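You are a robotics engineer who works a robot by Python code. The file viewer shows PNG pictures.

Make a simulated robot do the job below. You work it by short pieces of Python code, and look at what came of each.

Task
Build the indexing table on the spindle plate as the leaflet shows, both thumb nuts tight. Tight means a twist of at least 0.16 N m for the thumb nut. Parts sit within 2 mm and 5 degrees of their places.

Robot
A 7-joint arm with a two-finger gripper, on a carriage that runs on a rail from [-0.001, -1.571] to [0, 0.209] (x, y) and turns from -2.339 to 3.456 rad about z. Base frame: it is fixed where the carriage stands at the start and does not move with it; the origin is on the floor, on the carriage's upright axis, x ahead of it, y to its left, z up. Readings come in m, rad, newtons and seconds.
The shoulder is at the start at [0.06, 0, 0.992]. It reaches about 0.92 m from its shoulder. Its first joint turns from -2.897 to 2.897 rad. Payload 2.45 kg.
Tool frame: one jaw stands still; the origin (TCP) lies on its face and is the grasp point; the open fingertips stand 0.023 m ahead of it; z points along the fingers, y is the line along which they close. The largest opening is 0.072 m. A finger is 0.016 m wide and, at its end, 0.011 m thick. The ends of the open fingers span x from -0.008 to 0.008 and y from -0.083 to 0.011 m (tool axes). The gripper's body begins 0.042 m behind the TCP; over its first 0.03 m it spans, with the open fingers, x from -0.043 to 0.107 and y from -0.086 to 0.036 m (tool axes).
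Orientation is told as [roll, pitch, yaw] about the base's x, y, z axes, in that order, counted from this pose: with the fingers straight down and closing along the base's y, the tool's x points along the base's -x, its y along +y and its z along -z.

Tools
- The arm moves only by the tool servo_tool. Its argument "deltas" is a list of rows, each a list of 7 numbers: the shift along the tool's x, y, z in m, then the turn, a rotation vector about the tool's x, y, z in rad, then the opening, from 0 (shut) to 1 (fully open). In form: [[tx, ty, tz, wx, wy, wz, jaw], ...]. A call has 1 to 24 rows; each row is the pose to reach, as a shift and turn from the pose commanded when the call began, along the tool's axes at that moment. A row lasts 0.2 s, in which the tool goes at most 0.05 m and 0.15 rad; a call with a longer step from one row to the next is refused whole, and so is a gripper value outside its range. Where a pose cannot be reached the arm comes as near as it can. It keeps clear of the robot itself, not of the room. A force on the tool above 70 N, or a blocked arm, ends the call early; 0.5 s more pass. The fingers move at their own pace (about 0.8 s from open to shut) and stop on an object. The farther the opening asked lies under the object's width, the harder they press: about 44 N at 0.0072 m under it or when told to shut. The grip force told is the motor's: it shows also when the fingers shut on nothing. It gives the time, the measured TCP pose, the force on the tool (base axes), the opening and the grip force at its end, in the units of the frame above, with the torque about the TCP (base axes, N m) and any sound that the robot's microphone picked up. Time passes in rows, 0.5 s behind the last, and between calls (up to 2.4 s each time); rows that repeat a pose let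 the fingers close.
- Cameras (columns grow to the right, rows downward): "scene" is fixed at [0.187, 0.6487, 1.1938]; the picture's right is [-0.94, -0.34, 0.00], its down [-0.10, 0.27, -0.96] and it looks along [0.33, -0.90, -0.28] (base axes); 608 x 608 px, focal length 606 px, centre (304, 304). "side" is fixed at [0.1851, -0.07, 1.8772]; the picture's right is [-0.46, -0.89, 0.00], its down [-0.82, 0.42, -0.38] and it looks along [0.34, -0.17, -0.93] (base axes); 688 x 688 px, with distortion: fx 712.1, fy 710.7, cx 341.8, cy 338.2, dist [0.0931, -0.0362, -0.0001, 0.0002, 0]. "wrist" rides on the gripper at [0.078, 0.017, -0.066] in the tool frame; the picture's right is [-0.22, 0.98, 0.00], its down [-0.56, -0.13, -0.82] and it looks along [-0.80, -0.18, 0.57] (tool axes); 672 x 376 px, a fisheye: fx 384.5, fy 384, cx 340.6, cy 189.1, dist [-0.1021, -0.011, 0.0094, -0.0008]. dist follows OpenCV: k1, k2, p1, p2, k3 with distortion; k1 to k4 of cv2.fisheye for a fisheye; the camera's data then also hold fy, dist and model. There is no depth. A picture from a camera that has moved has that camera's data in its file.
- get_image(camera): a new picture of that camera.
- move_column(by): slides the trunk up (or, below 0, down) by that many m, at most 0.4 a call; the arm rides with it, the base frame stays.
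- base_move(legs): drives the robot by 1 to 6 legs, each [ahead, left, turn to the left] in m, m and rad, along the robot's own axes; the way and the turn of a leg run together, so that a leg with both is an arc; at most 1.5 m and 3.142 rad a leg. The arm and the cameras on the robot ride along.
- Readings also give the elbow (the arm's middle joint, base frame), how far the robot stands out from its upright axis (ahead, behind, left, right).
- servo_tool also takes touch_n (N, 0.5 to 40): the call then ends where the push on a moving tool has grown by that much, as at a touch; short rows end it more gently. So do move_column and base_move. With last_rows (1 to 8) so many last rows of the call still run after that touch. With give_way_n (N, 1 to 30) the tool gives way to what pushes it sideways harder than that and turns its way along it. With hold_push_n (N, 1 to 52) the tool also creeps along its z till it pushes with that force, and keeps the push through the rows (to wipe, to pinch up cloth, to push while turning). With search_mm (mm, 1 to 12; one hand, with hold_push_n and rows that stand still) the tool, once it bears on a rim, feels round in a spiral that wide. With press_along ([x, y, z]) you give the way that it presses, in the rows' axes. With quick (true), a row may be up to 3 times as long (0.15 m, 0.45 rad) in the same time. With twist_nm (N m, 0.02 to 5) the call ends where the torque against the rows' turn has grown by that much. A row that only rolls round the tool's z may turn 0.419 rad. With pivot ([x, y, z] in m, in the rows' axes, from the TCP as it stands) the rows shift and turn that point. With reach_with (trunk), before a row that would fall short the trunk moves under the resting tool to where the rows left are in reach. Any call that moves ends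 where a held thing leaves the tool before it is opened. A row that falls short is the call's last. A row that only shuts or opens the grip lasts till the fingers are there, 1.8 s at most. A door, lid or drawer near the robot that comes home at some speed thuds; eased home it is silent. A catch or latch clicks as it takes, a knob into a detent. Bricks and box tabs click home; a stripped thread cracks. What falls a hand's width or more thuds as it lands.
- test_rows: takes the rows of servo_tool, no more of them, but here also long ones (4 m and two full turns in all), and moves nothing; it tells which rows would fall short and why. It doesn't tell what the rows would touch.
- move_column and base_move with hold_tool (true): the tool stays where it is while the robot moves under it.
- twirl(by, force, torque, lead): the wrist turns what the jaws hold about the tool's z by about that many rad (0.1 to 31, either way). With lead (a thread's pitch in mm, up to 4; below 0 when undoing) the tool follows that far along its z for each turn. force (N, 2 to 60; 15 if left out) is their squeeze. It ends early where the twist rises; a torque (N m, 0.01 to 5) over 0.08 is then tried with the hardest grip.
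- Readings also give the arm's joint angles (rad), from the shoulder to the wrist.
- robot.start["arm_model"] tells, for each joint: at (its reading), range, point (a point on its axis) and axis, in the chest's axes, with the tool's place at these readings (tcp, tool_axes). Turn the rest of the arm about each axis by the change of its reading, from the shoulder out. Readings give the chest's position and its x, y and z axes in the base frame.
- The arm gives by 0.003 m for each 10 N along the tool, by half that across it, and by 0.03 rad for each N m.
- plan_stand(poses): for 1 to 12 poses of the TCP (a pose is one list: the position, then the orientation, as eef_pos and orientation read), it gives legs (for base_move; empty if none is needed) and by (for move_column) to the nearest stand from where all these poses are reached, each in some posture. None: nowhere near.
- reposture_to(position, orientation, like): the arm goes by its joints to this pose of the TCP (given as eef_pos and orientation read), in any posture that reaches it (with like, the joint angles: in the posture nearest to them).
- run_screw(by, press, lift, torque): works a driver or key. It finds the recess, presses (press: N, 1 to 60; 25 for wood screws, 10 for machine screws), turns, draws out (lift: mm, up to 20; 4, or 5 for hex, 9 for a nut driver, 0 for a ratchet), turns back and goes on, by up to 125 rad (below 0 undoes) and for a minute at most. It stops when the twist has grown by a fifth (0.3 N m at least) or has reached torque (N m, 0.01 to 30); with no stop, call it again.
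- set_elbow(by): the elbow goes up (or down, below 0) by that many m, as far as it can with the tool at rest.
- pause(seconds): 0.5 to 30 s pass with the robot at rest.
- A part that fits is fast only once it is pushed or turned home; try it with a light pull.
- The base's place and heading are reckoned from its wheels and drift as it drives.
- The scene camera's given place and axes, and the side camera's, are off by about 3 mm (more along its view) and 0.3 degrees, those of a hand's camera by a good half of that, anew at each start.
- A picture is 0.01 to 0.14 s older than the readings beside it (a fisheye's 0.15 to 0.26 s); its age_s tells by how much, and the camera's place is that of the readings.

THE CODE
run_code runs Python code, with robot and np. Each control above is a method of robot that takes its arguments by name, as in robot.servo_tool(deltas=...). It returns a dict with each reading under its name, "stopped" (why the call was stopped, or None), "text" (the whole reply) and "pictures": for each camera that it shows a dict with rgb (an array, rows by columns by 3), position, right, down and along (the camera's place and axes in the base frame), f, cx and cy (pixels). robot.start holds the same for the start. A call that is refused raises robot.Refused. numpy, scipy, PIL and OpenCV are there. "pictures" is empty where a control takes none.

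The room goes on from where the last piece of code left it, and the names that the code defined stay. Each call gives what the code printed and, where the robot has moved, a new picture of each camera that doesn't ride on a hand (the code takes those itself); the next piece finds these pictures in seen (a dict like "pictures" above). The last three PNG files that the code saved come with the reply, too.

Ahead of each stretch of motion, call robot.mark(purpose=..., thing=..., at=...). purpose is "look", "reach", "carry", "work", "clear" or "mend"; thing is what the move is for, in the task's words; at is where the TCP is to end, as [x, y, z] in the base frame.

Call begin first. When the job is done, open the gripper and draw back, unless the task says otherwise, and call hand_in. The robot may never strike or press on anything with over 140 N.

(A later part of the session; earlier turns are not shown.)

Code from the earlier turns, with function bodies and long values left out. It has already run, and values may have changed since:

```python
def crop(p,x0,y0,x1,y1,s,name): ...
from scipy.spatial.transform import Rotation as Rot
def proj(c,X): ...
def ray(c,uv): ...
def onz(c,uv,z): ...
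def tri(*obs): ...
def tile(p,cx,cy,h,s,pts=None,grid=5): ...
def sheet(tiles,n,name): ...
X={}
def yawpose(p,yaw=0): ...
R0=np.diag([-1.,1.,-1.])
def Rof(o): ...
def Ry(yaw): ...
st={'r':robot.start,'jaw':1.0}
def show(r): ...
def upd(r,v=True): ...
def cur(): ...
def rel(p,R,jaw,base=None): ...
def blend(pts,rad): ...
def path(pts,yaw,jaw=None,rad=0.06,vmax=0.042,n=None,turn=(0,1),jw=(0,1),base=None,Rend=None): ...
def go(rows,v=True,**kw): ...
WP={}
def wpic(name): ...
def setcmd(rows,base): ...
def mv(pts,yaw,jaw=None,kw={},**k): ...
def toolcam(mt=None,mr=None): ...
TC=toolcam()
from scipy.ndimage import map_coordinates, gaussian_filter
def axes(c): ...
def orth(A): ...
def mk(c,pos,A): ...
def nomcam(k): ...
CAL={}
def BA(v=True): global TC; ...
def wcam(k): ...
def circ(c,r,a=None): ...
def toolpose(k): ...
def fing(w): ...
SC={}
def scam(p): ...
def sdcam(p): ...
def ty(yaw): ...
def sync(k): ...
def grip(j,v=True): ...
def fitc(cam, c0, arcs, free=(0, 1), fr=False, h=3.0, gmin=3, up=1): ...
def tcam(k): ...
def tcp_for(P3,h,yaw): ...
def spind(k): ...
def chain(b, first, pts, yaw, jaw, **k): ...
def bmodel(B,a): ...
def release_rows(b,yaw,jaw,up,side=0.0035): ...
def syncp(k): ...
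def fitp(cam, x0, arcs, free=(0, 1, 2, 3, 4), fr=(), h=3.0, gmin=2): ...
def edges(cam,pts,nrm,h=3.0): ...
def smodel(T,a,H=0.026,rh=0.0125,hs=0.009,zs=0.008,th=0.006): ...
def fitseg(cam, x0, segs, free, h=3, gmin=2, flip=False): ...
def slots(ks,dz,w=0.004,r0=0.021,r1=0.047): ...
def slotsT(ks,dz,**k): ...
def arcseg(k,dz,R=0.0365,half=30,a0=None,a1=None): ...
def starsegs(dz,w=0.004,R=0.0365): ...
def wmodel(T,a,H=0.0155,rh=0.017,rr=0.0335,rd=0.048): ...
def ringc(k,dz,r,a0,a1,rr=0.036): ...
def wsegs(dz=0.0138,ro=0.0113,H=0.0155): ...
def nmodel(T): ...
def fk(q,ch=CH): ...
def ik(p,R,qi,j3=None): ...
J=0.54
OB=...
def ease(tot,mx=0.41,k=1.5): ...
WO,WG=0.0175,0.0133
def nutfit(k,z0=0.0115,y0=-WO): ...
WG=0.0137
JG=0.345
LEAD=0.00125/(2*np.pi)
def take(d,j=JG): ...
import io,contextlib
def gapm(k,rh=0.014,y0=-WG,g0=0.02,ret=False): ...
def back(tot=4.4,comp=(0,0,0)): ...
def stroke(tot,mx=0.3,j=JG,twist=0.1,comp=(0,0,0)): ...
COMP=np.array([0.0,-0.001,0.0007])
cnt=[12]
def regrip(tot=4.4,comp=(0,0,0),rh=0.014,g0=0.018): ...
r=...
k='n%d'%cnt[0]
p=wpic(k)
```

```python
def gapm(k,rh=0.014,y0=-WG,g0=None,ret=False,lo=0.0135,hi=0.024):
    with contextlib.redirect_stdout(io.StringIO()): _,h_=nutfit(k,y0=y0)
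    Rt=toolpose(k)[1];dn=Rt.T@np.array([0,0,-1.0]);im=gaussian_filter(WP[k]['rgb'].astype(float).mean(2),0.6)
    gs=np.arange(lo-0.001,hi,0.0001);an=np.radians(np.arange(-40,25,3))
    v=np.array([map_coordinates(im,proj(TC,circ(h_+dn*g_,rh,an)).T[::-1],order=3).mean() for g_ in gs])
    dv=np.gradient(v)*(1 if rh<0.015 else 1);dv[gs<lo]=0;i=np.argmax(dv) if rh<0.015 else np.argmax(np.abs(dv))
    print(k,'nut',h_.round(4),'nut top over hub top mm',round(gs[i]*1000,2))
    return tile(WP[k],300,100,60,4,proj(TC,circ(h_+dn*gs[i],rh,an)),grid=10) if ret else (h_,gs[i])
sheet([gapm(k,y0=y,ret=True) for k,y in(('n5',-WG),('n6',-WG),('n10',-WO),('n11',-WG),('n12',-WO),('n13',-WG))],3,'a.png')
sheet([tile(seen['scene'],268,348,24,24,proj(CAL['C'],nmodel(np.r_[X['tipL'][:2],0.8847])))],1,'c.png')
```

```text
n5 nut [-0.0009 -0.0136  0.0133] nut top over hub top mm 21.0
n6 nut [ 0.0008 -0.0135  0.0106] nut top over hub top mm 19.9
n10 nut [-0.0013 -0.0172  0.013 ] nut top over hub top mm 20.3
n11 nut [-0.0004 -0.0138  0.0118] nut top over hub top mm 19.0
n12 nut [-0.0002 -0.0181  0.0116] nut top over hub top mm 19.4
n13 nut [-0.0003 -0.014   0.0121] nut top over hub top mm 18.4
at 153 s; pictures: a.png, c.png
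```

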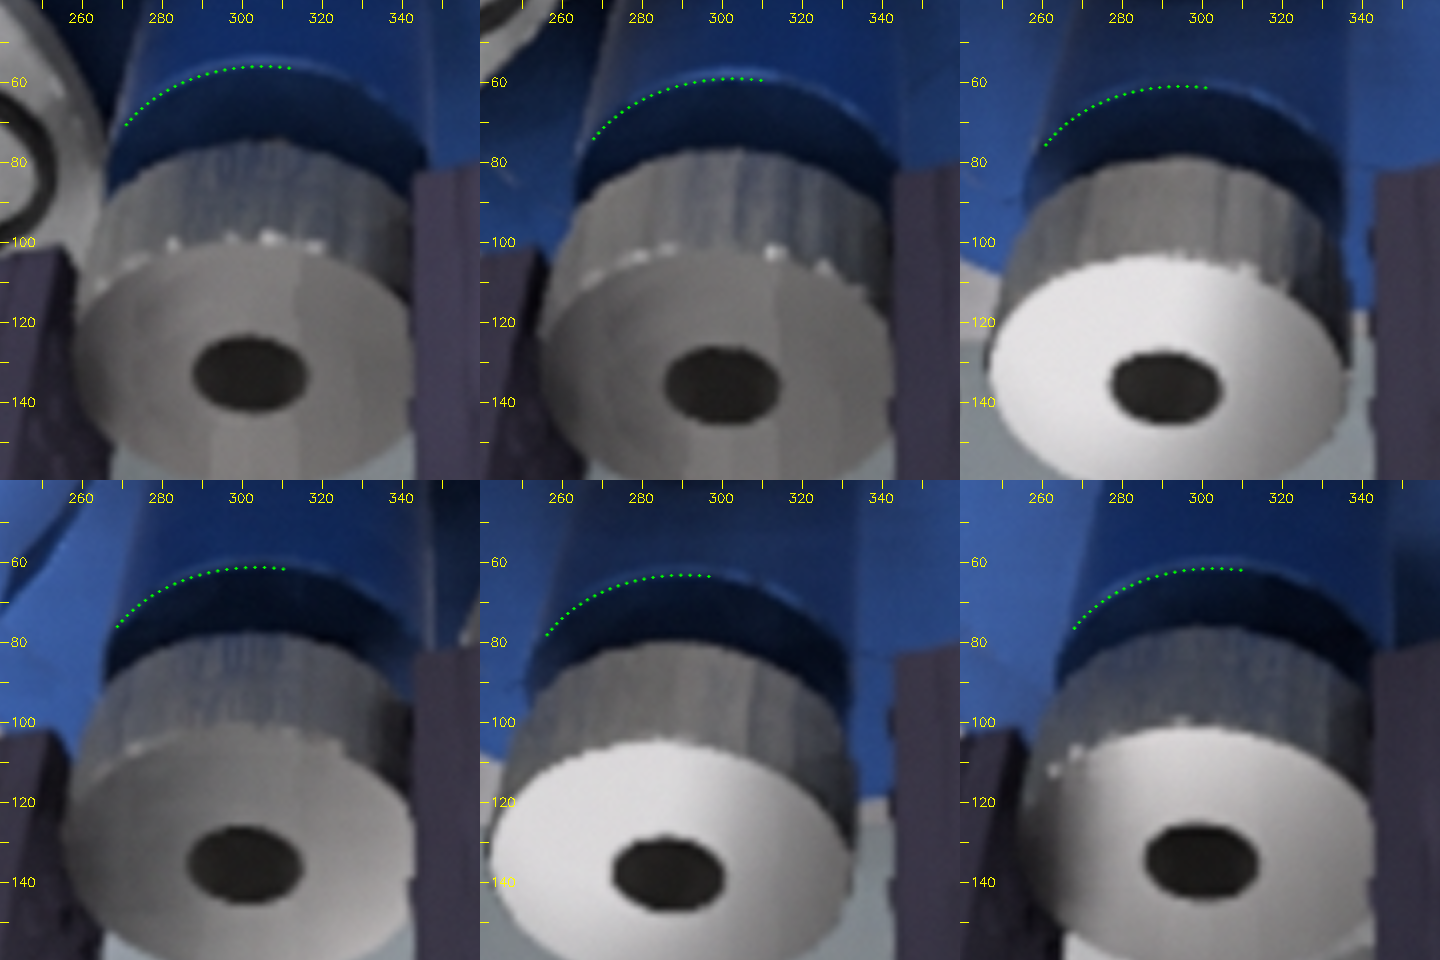

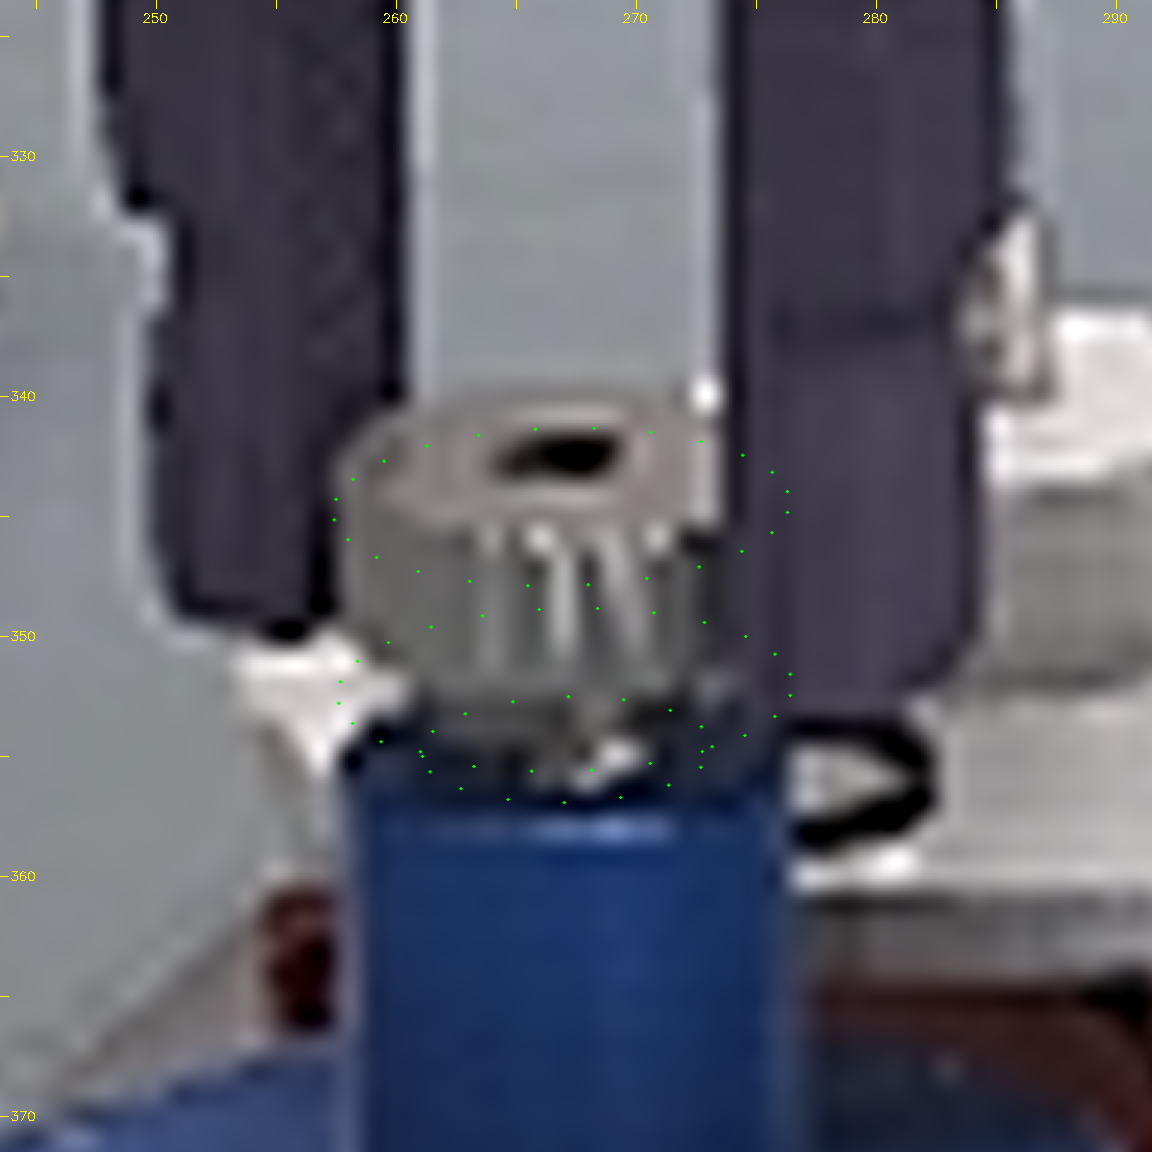

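```python
r=stroke(0.96,twist=0.18)
for i in range(2):
    if r['stopped']: break
    g_=regrip(comp=-COMP)
    r=stroke(4.4,comp=COMP,twist=0.18)
print(r['text'])
k='n%d'%cnt[0];cnt[0]+=1;p=wpic(k);sheet([gapm(k,ret=True)],1,'a.png')
```

```text
{'time': 155.0, 'eef_pos': [0.5338, -0.1338, 0.8998], 'orientation': [0.0, -0.009, -2.586], 'contact_force': [-4.1, -1.0, -0.1], 'moment': [0.11, 0.07, 0.03], 'gripper_width': 0.0266, 'grip_force': 12.1, 'stopped': None}
[-0.166, 0.567, -0.176, 1.925, -0.058, 0.778, 2.288] [0.3059, -0.1137, 1.3139]
cam in tool [ 0.0772  0.016  -0.0649] [-0.7994 -0.1783  0.5737]
n14 nut [-0.0009 -0.0174  0.0091] nut top over hub top mm 18.5
shift [ 0.0006 -0.0045 -0.001 ]
{'time': 160.2, 'eef_pos': [0.5152, -0.1247, 0.8996], 'orientation': [0.005, 0.005, 1.815], 'contact_force': [-3.2, -0.4, 1.0], 'moment': [-0.03, 0.01, 0.03], 'gripper_width': 0.0267, 'grip_force': 8.4, 'stopped': None}
{'time': 163.9, 'eef_pos': [0.5346, -0.1327, 0.8977], 'orientation': [-0.002, -0.005, -2.583], 'contact_force': [-4.2, 2.2, 1.0], 'moment': [0.0, 0.11, 0.02], 'gripper_width': 0.0267, 'grip_force': 13.3, 'stopped': None}
[-0.166, 0.571, -0.178, 1.927, -0.045, 0.771, 2.278] [0.3052, -0.1122, 1.3127]
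cam in tool [ 0.0768  0.017  -0.0658] [-0.7992 -0.1778  0.5742]
n15 nut [-0.0008 -0.0171  0.0107] nut top over hub top mm 17.6
shift [-0.0015 -0.0037 -0.0002]
{'time': 169.9, 'eef_pos': [0.5149, -0.1235, 0.898], 'orientation': [0.006, 0.002, 1.813], 'contact_force': [-3.6, -1.5, 0.4], 'moment': [0.06, -0.07, 0.02], 'gripper_width': 0.0271, 'grip_force': 12.5, 'stopped': None}
{'time': 174.8, 'eef_pos': [0.5347, -0.1337, 0.8984], 'orientation': [0.0, -0.007, -2.592], 'contact_force': [-2.2, -1.8, -0.2], 'moment': [-0.06, 0.05, 0.09], 'gripper_width': 0.0271, 'grip_force': 12.7, 'stopped': None}
[-0.185, 0.571, -0.201, 1.927, -0.031, 0.773, 2.271] [0.3053, -0.1132, 1.3121]
time: 174.8
eef_pos: [0.5347, -0.1337, 0.8984]
orientation: [0.0, -0.007, -2.592]
contact_force: [-2.2, -1.8, -0.2]
moment: [-0.06, 0.05, 0.09]
gripper_width: 0.0271
grip_force: 12.7
joint angles: [-0.185, 0.571, -0.201, 1.927, -0.031, 0.773, 2.271]
elbow: [0.3053, -0.1132, 1.3121]
joints allow a turn about the tool's z of: [2.793, -6.109]
trunk travel left (down, up): [-0.474, 0.116]
robot x, y, heading: [-0.0016, -0.1506, 0.002]
stands out: [0.639, 0.228, 0.568, 1.632]
chest position: [0.0006, -0.1501, 0.9905]
chest axes: [[1.0, 0.0, 0.0], [0.0, 1.0, 0.0], [0.0, 0.0, 1.0]]
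cam in tool [ 0.0783  0.0163 -0.0646] [-0.7996 -0.1763  0.5741]
n16 nut [-0.0003 -0.014   0.0119] nut top over hub top mm 16.6
at 175 s; pictures: scene, side, a.png
```

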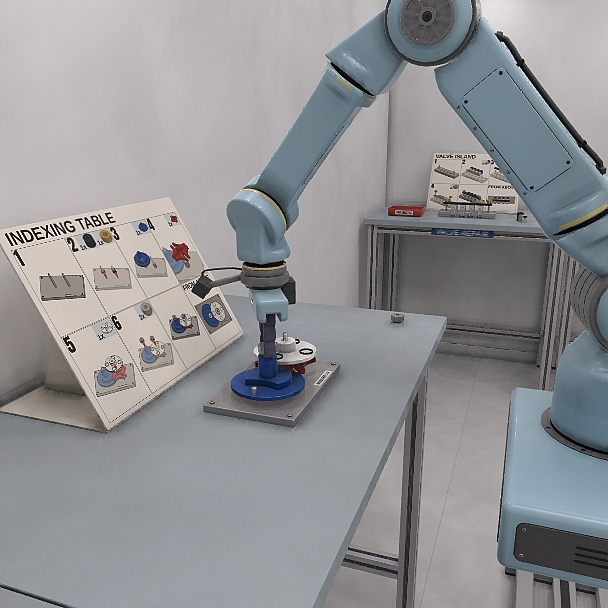

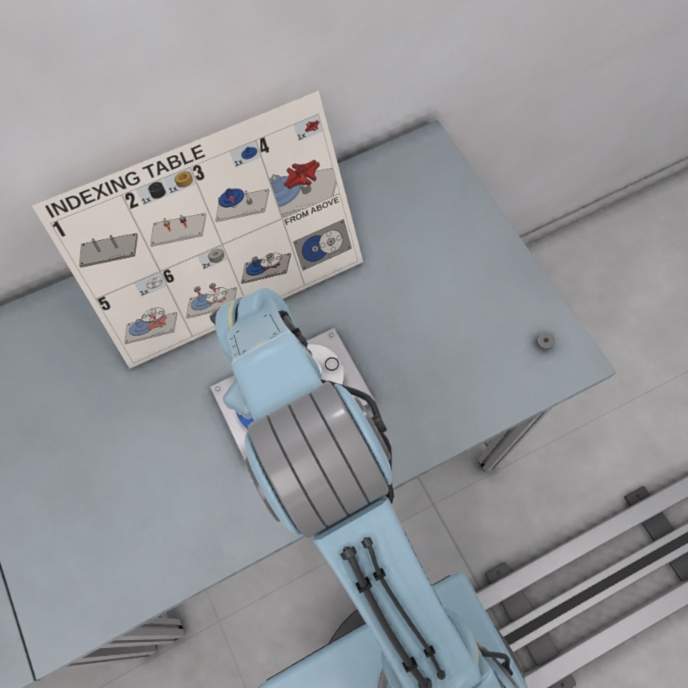

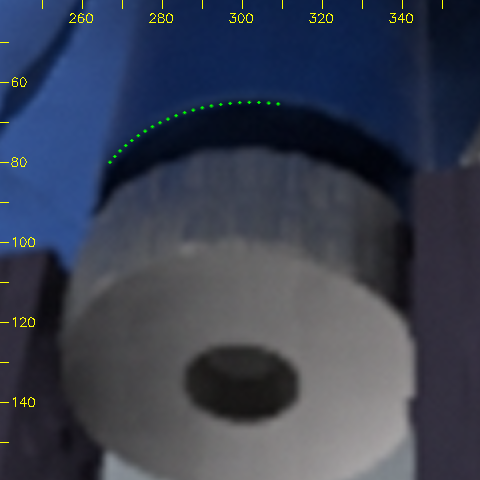

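```python
def regrip(tot=4.4,comp=(0,0,0),rh=0.014,j=JG):
    r=back(tot,comp);assert r['stopped'] is None,r['text']
    k='n%d'%cnt[0];cnt[0]+=1;wpic(k);h_,g_=gapm(k,y0=-WO,rh=rh)
    with contextlib.redirect_stdout(io.StringIO()): h1,_=fitc(tcam(k),[0,-WO,0.0115],[(0,.0043,0,356)],h=8)
    h_=0.5*(h_+h1);d=h_-[0,-WG-0.0007,0.0115];print('shift',d.round(4));assert np.abs(d-[0,-0.0038,0]).max()<0.003
    r=take(d,j);return g_
def tq(r=None):
    r=r or st['r'];Rc=Rof(r['orientation']);arm=Rc@[0,-WG,0.017];M=np.array(r['moment'])-np.cross(arm,r.get('mean force',r['contact_force']))
    return round(float(M[2]),3)
g_=regrip(comp=-COMP)
r=stroke(4.4,mx=0.21,comp=COMP,twist=0.15)
print(r['text'],'torque on axis',tq())
k='n%d'%cnt[0];cnt[0]+=1;p=wpic(k);sheet([gapm(k,ret=True)],1,'a.png');crop(p,0,0,672,376,2,'b.png')
```

```text
cam in tool [ 0.0786  0.0178 -0.0641] [-0.7991 -0.1781  0.5741]
n17 nut [ 0.0009 -0.0171  0.0117] nut top over hub top mm 16.6
shift [ 0.001  -0.0026  0.0001]
{'time': 180.1, 'eef_pos': [0.5137, -0.1249, 0.8989], 'orientation': [0.002, 0.0, 1.818], 'contact_force': [4.4, 1.4, -0.7], 'moment': [-0.01, 0.01, -0.01], 'gripper_width': 0.0273, 'grip_force': 12.1, 'stopped': None}
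{'time': 183.6, 'eef_pos': [0.5269, -0.1081, 0.8971], 'orientation': [-0.003, 0.004, -0.052], 'contact_force': [0.5, 2.0, 0.3], 'moment': [0.03, 0.01, -0.06], 'gripper_width': 0.0268, 'grip_force': 11.8, 'stopped': 'stopped in row 11: the torque grew by the amount asked; the commanded pose is now the measured one'}
[0.26, 0.602, 0.473, 1.946, -0.63, 0.808, 0.311] [0.3135, -0.2002, 1.3102]
time: 183.6
eef_pos: [0.5269, -0.1081, 0.8971]
orientation: [-0.003, 0.004, -0.052]
contact_force: [0.5, 2.0, 0.3]
moment: [0.03, 0.01, -0.06]
gripper_width: 0.0268
grip_force: 11.8
joint angles: [0.26, 0.602, 0.473, 1.946, -0.63, 0.808, 0.311]
elbow: [0.3135, -0.2002, 1.3102]
joints allow a turn about the tool's z of: [5.236, -3.665]
trunk travel left (down, up): [-0.475, 0.115]
robot x, y, heading: [-0.0016, -0.1506, 0.002]
stands out: [0.59, 0.228, 0.568, 1.632]
chest position: [0.0002, -0.1499, 0.9917]
chest axes: [[1.0, -0.0001, 0.0], [0.0001, 1.0, -0.0001], [0.0, 0.0001, 1.0]]
stopped in row 11: the torque grew by the amount asked; the commanded pose is now the measured one torque on axis -0.065
cam in tool [ 0.076   0.0169 -0.0651] [-0.8001 -0.1803  0.5719]
n18 nut [-0.0008 -0.0136  0.0114] nut top over hub top mm 15.7
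at 184 s; pictures: scene, side, a.png, b.png
```

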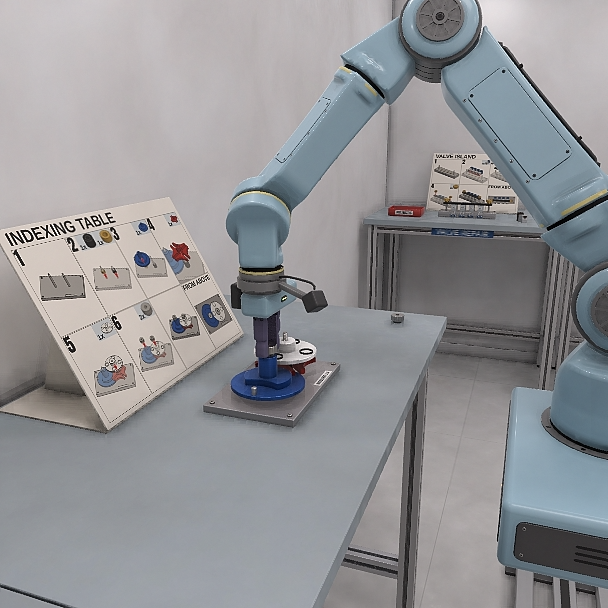

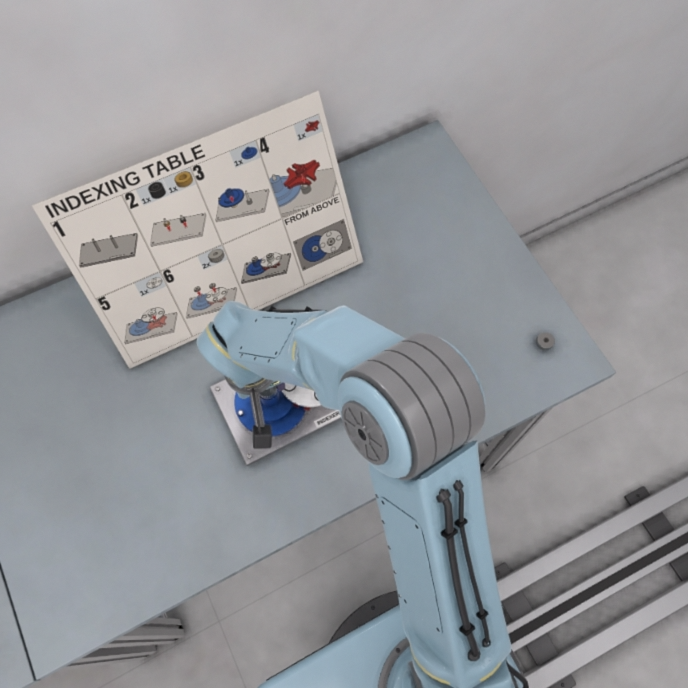

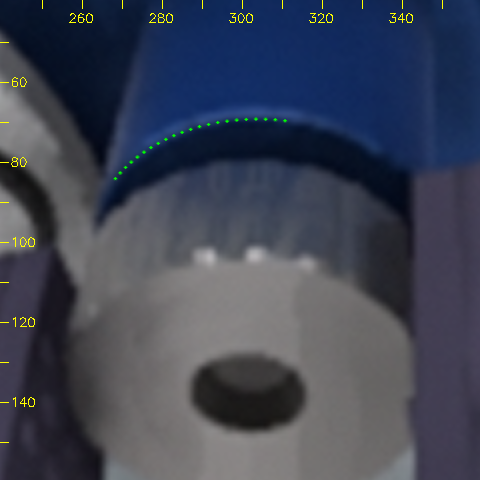

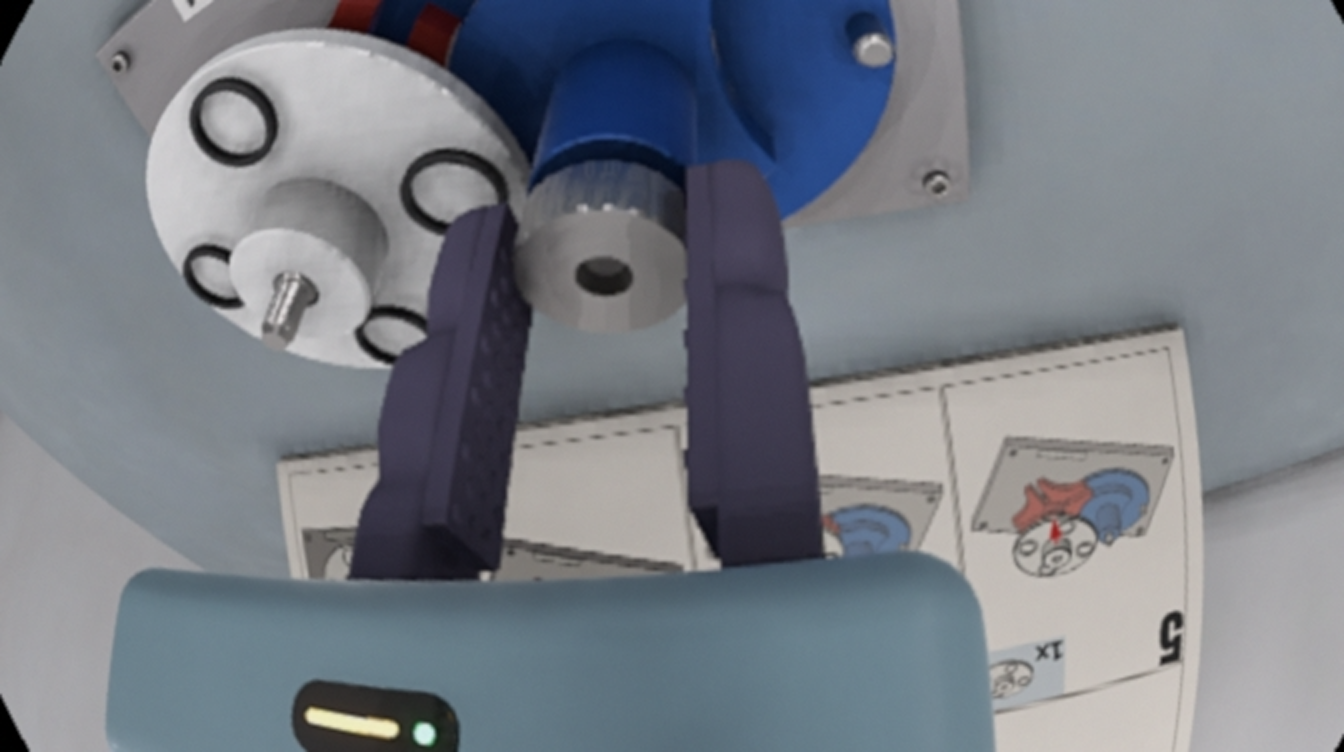

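```python
def nudge(a,j=JG,n=3,hold=1,twist=None):
    rows=[[0,0,float(a*(i+1)/n*LEAD),0,0,float(a*(i+1)/n),j] for i in range(n)];rows+=rows[-1:]*hold
    kw={} if twist is None else dict(twist_nm=twist)
    r=go(rows,pivot=[0,-WG,0],**kw);print('   torque on axis',tq(r),[l for l in r['text'].split('\n') if 'sound' in l or 'heard' in l]);return r
r=nudge(0.1)
```

```text
{'time': 184.4, 'eef_pos': [0.5291, -0.108, 0.8969], 'orientation': [-0.002, 0.004, -0.142], 'contact_force': [-0.5, 1.6, 0.7], 'moment': [-0.02, 0.03, 0.2], 'gripper_width': 0.0268, 'grip_force': 11.4, 'stopped': None}
   torque on axis 0.21 []
at 184 s; pictures: scene, side
```

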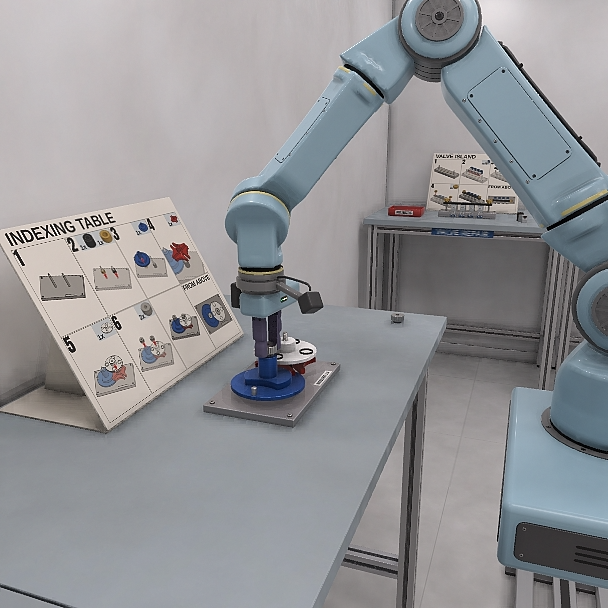

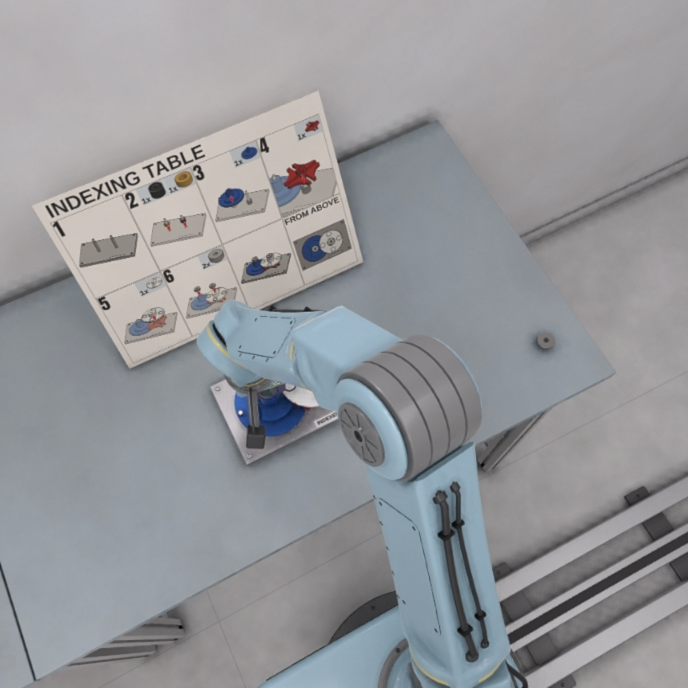

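```python
p=wpic('n19')
r=nudge(0.03,j=0.333,n=3,hold=2);print(r['text'])
p=wpic('n20')
sheet([tile(WP[k],300,110,60,6,grid=10) for k in('n18','n19','n20')],3,'a.png')
```

```text
cam in tool [ 0.0772  0.017  -0.0658] [-0.7985 -0.1776  0.5753]
{'time': 185.5, 'eef_pos': [0.5294, -0.1082, 0.8969], 'orientation': [0.001, 0.005, -0.171], 'contact_force': [-1.4, 2.3, 0.6], 'moment': [0.04, 0.0, 0.24], 'gripper_width': 0.0268, 'grip_force': 17.0, 'stopped': None}
   torque on axis 0.249 []
time: 185.5
eef_pos: [0.5294, -0.1082, 0.8969]
orientation: [0.001, 0.005, -0.171]
contact_force: [-1.4, 2.3, 0.6]
mean force: [-0.33, 2.02, 0.05]
moment: [0.04, 0.0, 0.24]
gripper_width: 0.0268
grip_force: 17.0
joint angles: [0.243, 0.6, 0.445, 1.941, -0.599, 0.805, 0.4]
elbow: [0.316, -0.1966, 1.3066]
joints allow a turn about the tool's z of: [5.061, -3.84]
trunk travel left (down, up): [-0.475, 0.115]
robot x, y, heading: [-0.0016, -0.1506, 0.002]
stands out: [0.591, 0.228, 0.568, 1.632]
chest position: [0.0002, -0.1497, 0.9917]
chest axes: [[1.0, 0.0001, 0.0], [-0.0001, 1.0, -0.0002], [0.0, 0.0002, 1.0]]
cam in tool [ 0.0775  0.0169 -0.0666] [-0.798  -0.1784  0.5756]
at 186 s; pictures: scene, side
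```

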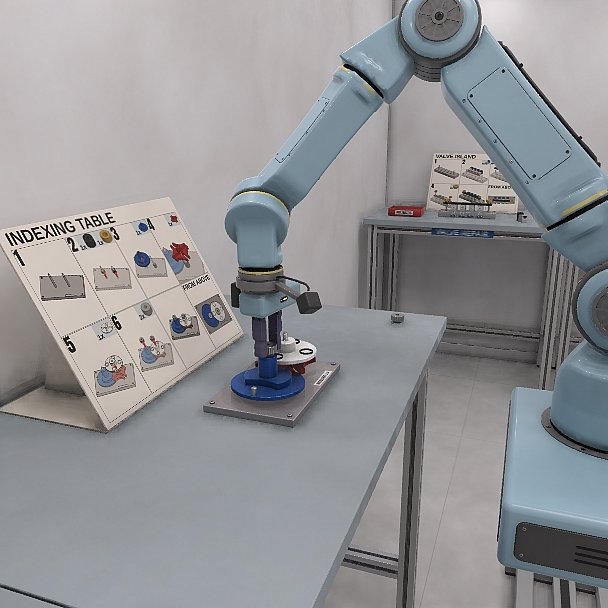

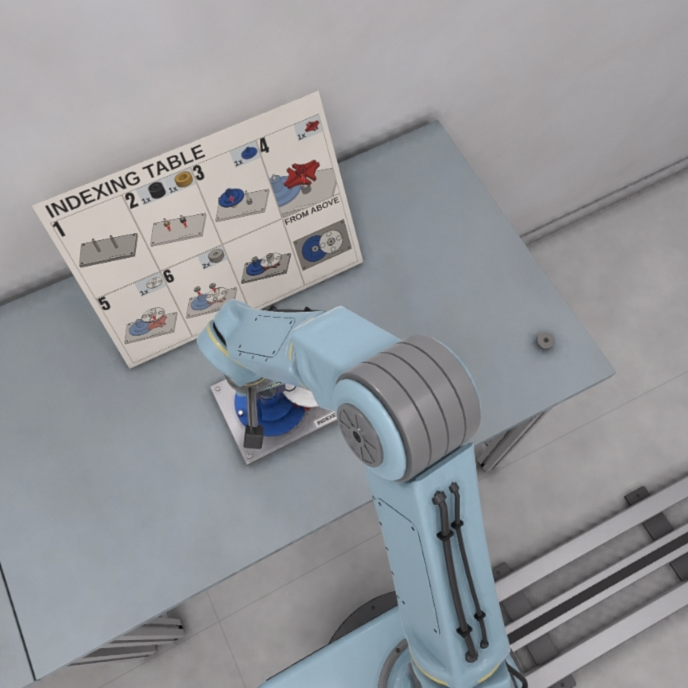

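```python
sheet([tile(WP[k],300,110,60,4,grid=10) for k in('n18','n19','n20')],3,'b.png')
robot.mark(purpose='clear',thing='thumb nut',at=[0.529,-0.105,0.95])
r=go([[0,0,0,0,0,0,J]]);wpic('n21')
pt,Rt=toolpose('n21');print(pt,Rot.from_matrix(Rt@R0.T).as_euler('xyz'))
b=(pt,Rt);ywb=0.3;y0=st['r']['orientation'][2]
g=X['nutB']+0.0155*ty(ywb);g[2]=X['nutB'][2]+0.0122
hov=g+Ry(ywb)@[0.014,0.002,-0.036]
rows,s=release_rows(b,y0,J,[0.012,0.028])
rows=chain(b,rows[1:],[s+[-0.004,-0.01,0.065],(0.42,-0.50,0.935),hov],ywb,0.6,rad=[0.03,0.06],vmax=0.042)
print(len(rows),np.linalg.norm(np.diff(np.array(rows)[:,:3],axis=0),axis=1).round(3));tr=robot.test_rows(deltas=rows)['text'];print(tr)
assert 'every row' in tr
robot.mark(purpose='reach',thing='thumb nut',at=list(g))
r=go(rows);setcmd(rows,b);print(st['cmd'][0],r['joint angles'],r['elbow'])
p=wpic('m1');SC['m1']=robot.get_image(camera='scene')['pictures']['scene']
p=wcam('m1');crop(p,0,0,672,376,2,'a.png')
sheet([tile(SC['m1'],275,360,46,14,proj(CAL['C'],nmodel(np.r_[X['tipL'][:2],0.8847])))],1,'c.png')
print(proj(p,X['nutB']))
```

```text
{'time': 186.1, 'eef_pos': [0.5294, -0.1078, 0.8969], 'orientation': [-0.008, 0.004, -0.18], 'contact_force': [-0.8, 3.6, -0.4], 'moment': [0.05, 0.05, -0.03], 'gripper_width': 0.0387, 'grip_force': 0.1, 'stopped': None}
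cam in tool [ 0.0769  0.0168 -0.0662] [-0.8016 -0.1767  0.571 ]
[ 0.53000636 -0.10814362  0.89737004] [-0.00703375  0.00243015 -0.17948915]
20 [0.002 0.01  0.016 0.019 0.024 0.034 0.039 0.039 0.039 0.039 0.039 0.039
 0.039 0.039 0.039 0.034 0.024 0.015 0.005]
every row is in reach
{'time': 190.6, 'eef_pos': [0.401, -0.5431, 0.8624], 'orientation': [0.002, 0.001, 0.3], 'contact_force': [-0.2, -0.3, -0.2], 'moment': [-0.02, 0.02, 0.03], 'gripper_width': 0.0428, 'grip_force': 0.1, 'stopped': None}
[ 0.402055   -0.5432785   0.86306793] [1.157, 0.75, 0.44, 1.777, -0.679, 0.836, -0.99] [0.1974, -0.4167, 1.2618]
cam in tool [ 0.0781  0.0175 -0.0651] [-0.7995 -0.1786  0.5735]
[[307.8116046   96.36559952]]
at 191 s; pictures: scene, side, b.png, a.png, c.png
```

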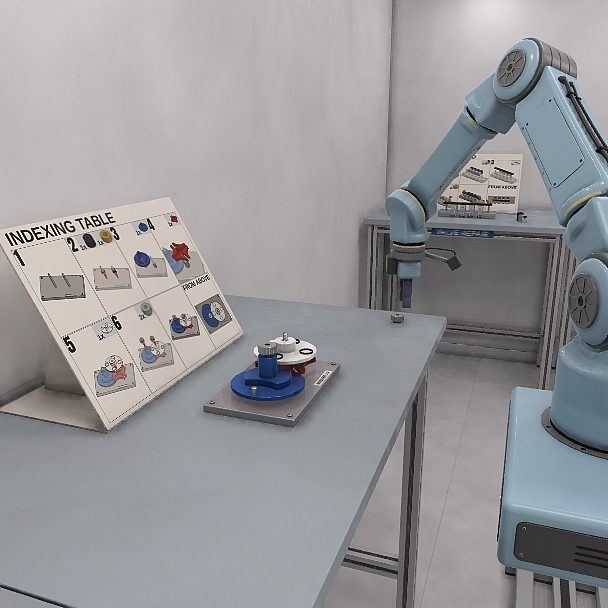

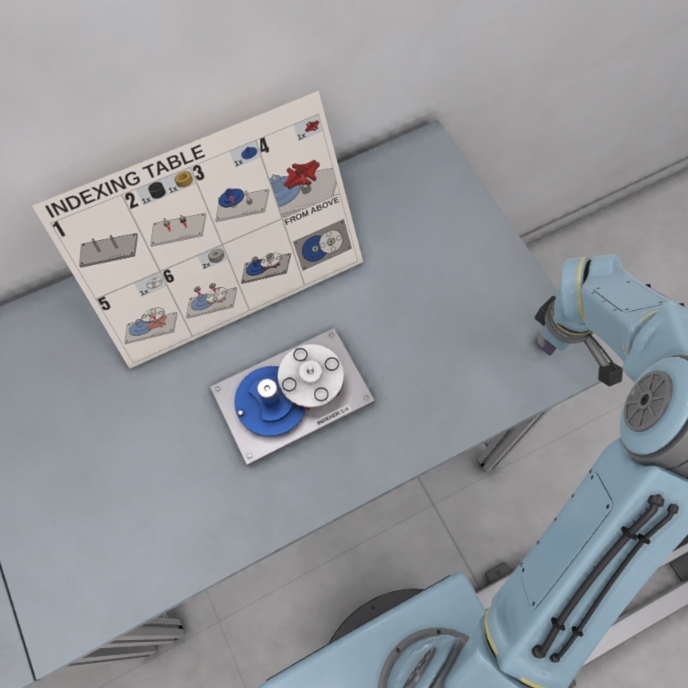

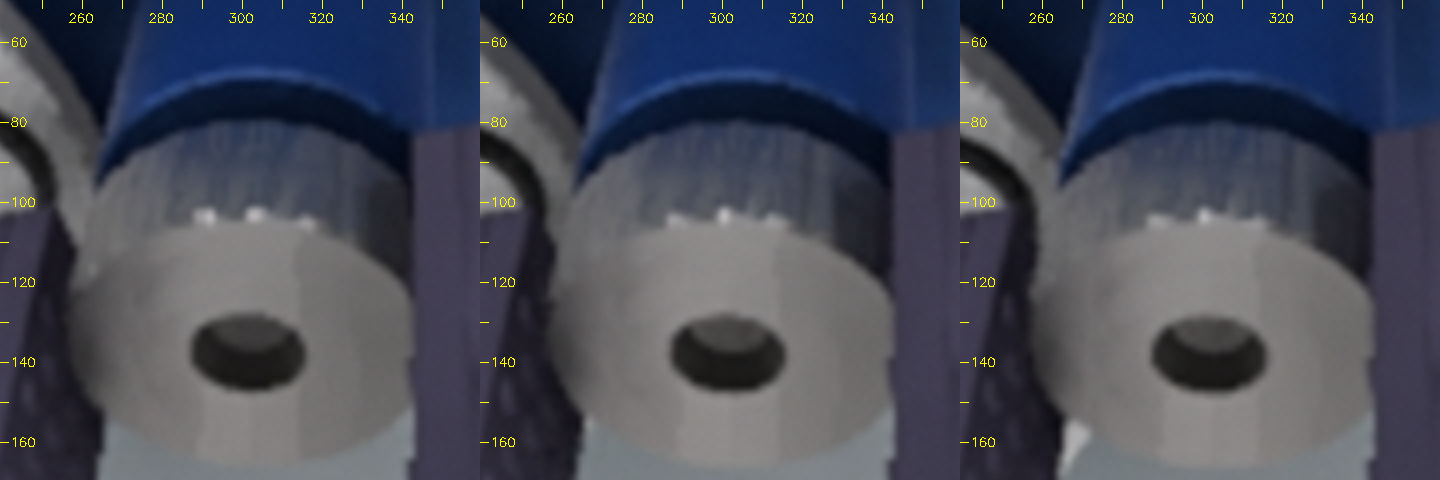

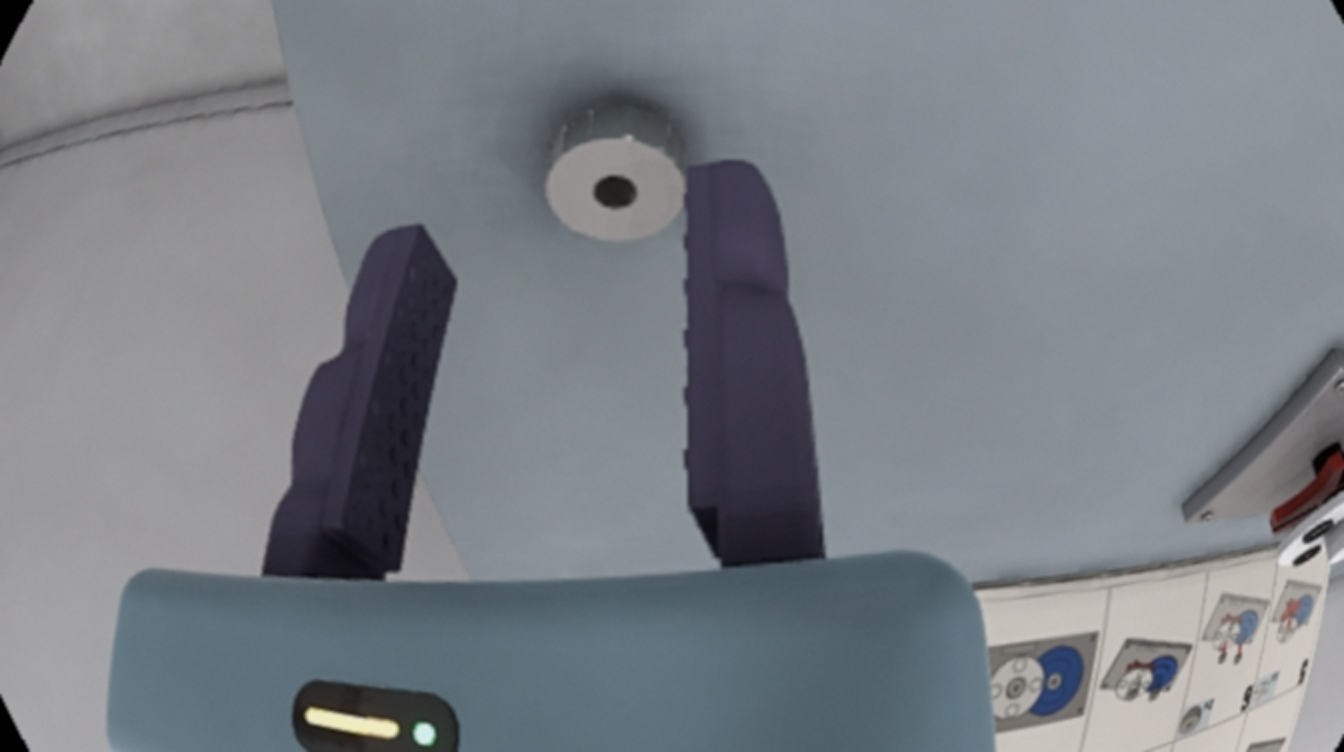

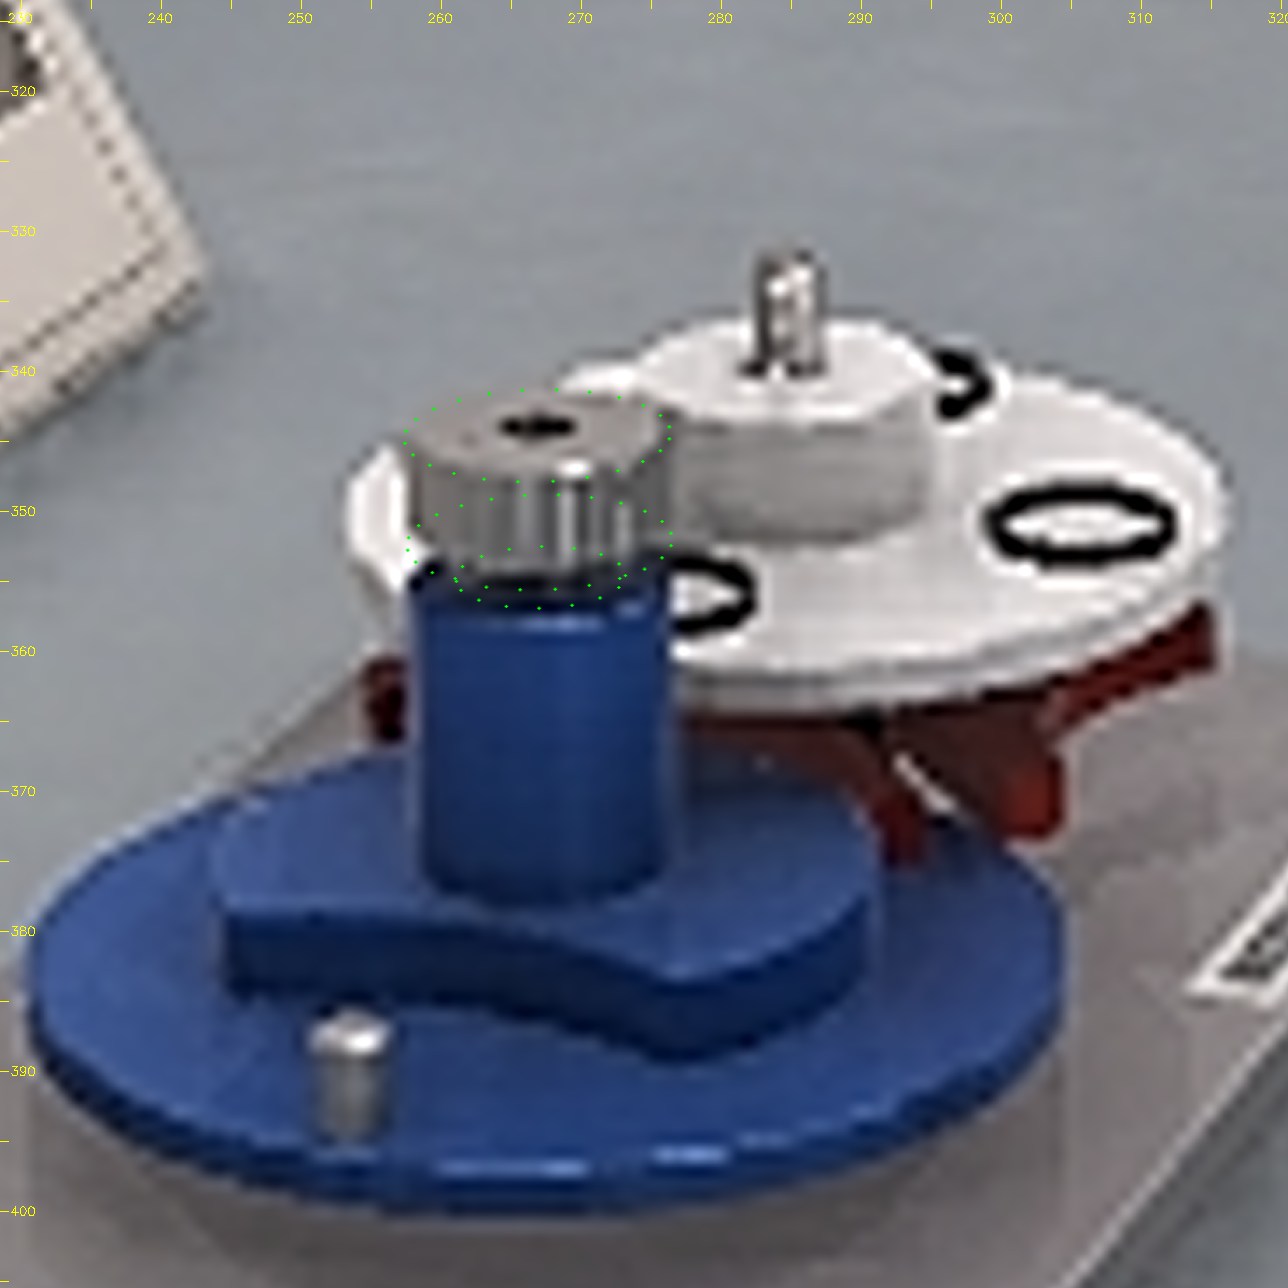

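```python
p=wcam('m1');c1,q1=fitc(p,X['nutB'],[(0,.0043,0,356),(0,.0134,-80,80)])
OB+=[('m1','nutB',proj(p,c1)[0],0.3)]
BA(False);print(X['nutB'])
syncp('m1')
g=X['nutB']+0.0158*ty(ywb);g[2]=X['nutB'][2]+0.0118
robot.mark(purpose='reach',thing='thumb nut',at=list(g))
mv([g+[0,0,0.02],g],ywb,jaw=0.53,rad=0.012,vmax=0.014,Rend=st['cmd'][1])
wpic('m2')
r=grip(0.2)
p=wpic('m3')
zt=toolpose('m2')[0][2]-X['nutB'][2];print('top below tcp',zt)
nutfit('m2',zt,-0.0158);h1,h2=nutfit('m3',zt,-0.0135);hn=0.5*(h1+h2);hnb=hn+[0,0,0.016]
assert 0.025<r['gripper_width']<0.028 and abs(hn[0])<0.002
st['cmd']=(toolpose('m2')[0],st['cmd'][1]);c=st['cmd'][0];ywr=1.8
t=tcp_for(X['tipR']+[0,0,0.017],hnb,ywr)
robot.mark(purpose='carry',thing='thumb nut',at=[float(t[0]),float(t[1]),0.904])
r=mv([c+[0.005,0.01,0.115],t+[-0.006,-0.02,0.032],t+[0,0,0.018],t],ywr,rad=[0.08,0.02,0.01],vmax=0.038,turn=(0.04,0.92));print(r['joint angles'],r['elbow'])
p=wpic('m4');SC['m4']=robot.get_image(camera='scene')['pictures']['scene']
crop(p,0,0,672,376,2,'a.png')
p=wcam('m4');ks=['tipR','scrBL','scrFL']
Q={k:proj(p,X[k])[0] for k in ks}
for k in ks: print(k,Q[k].round(1))
ql=np.vstack([proj(p,spind('tipR')),list(Q.values())])
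sheet([tile(p,Q[k][0],Q[k][1],20,12,ql) for k in ks],3,'b.png')
pt,Rt=toolpose('m4');print(pt,pt+Rt@hnb,X['tipR'])
sheet([tile(SC['m4'],285,322,30,20,proj(CAL['C'],np.vstack([nmodel(pt+Rt@hn),spind('tipR')[:32]])))],1,'c.png')
```

```text
fit [ 0.4203 -0.5561  0.8149] r [0.0043 0.0134] rms 0.28 n 131 / 131
[ 0.42053153 -0.55599922  0.81478775]
{'time': 192.1, 'eef_pos': [0.4166, -0.5414, 0.8272], 'orientation': [0.002, 0.001, 0.3], 'contact_force': [-0.4, 0.4, 0.2], 'moment': [0.01, 0.01, -0.02], 'gripper_width': 0.0391, 'grip_force': 0.1, 'stopped': None}
rows 6 meas-cmd mm [ 0.7 -0.5  0.6] rot [ 0.0016  0.0015 -0.    ]
cam in tool [ 0.0773  0.018  -0.0641] [-0.7994 -0.1801  0.5732]
{'time': 192.9, 'eef_pos': [0.4166, -0.5415, 0.8273], 'orientation': [0.0, 0.001, 0.3], 'contact_force': [0.3, 0.2, -0.4], 'moment': [-0.05, -0.03, 0.03], 'gripper_width': 0.0269, 'grip_force': 44.0, 'stopped': None}
cam in tool [ 0.0773  0.0178 -0.0641] [-0.7994 -0.1791  0.5735]
top below tcp 0.011704208662142612
fit [-0.0003 -0.0158  0.0117] r [0.0043] rms 0.25 n 90 / 90
fit [-0.0003 -0.0159  0.0118] r [0.0043 0.0135] rms 0.25 n 136 / 136
fit [-0.0012 -0.0139  0.0117] r [0.0043] rms 0.23 n 90 / 90
fit [-0.0005 -0.0137  0.0111] r [0.0043 0.0135] rms 0.36 n 134 / 136
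{'time': 196.7, 'eef_pos': [0.5148, -0.1957, 0.928], 'orientation': [0.004, -0.004, 1.799], 'contact_force': [0.2, 0.1, 0.5], 'moment': [0.02, 0.01, -0.01], 'gripper_width': 0.0269, 'grip_force': 43.9, 'stopped': None}
rows 17 meas-cmd mm [0.1 0.1 0.9] rot [ 0.003   0.0048 -0.001 ]
[0.726, 0.637, 0.862, 1.969, -0.909, 0.981, -1.564] [0.2759, -0.303, 1.3034]
cam in tool [ 0.0782  0.0174 -0.066 ] [-0.8002 -0.1785  0.5727]
tipR [308.2  69.1]
scrBL [244.1 157.1]
scrFL [403.1 157.2]
[ 0.51489994 -0.19576272  0.92829734] [ 0.528034   -0.19169483  0.90088714] [ 0.52790207 -0.19181496  0.88275225]
at 197 s; pictures: scene, side, a.png, b.png, c.png
```

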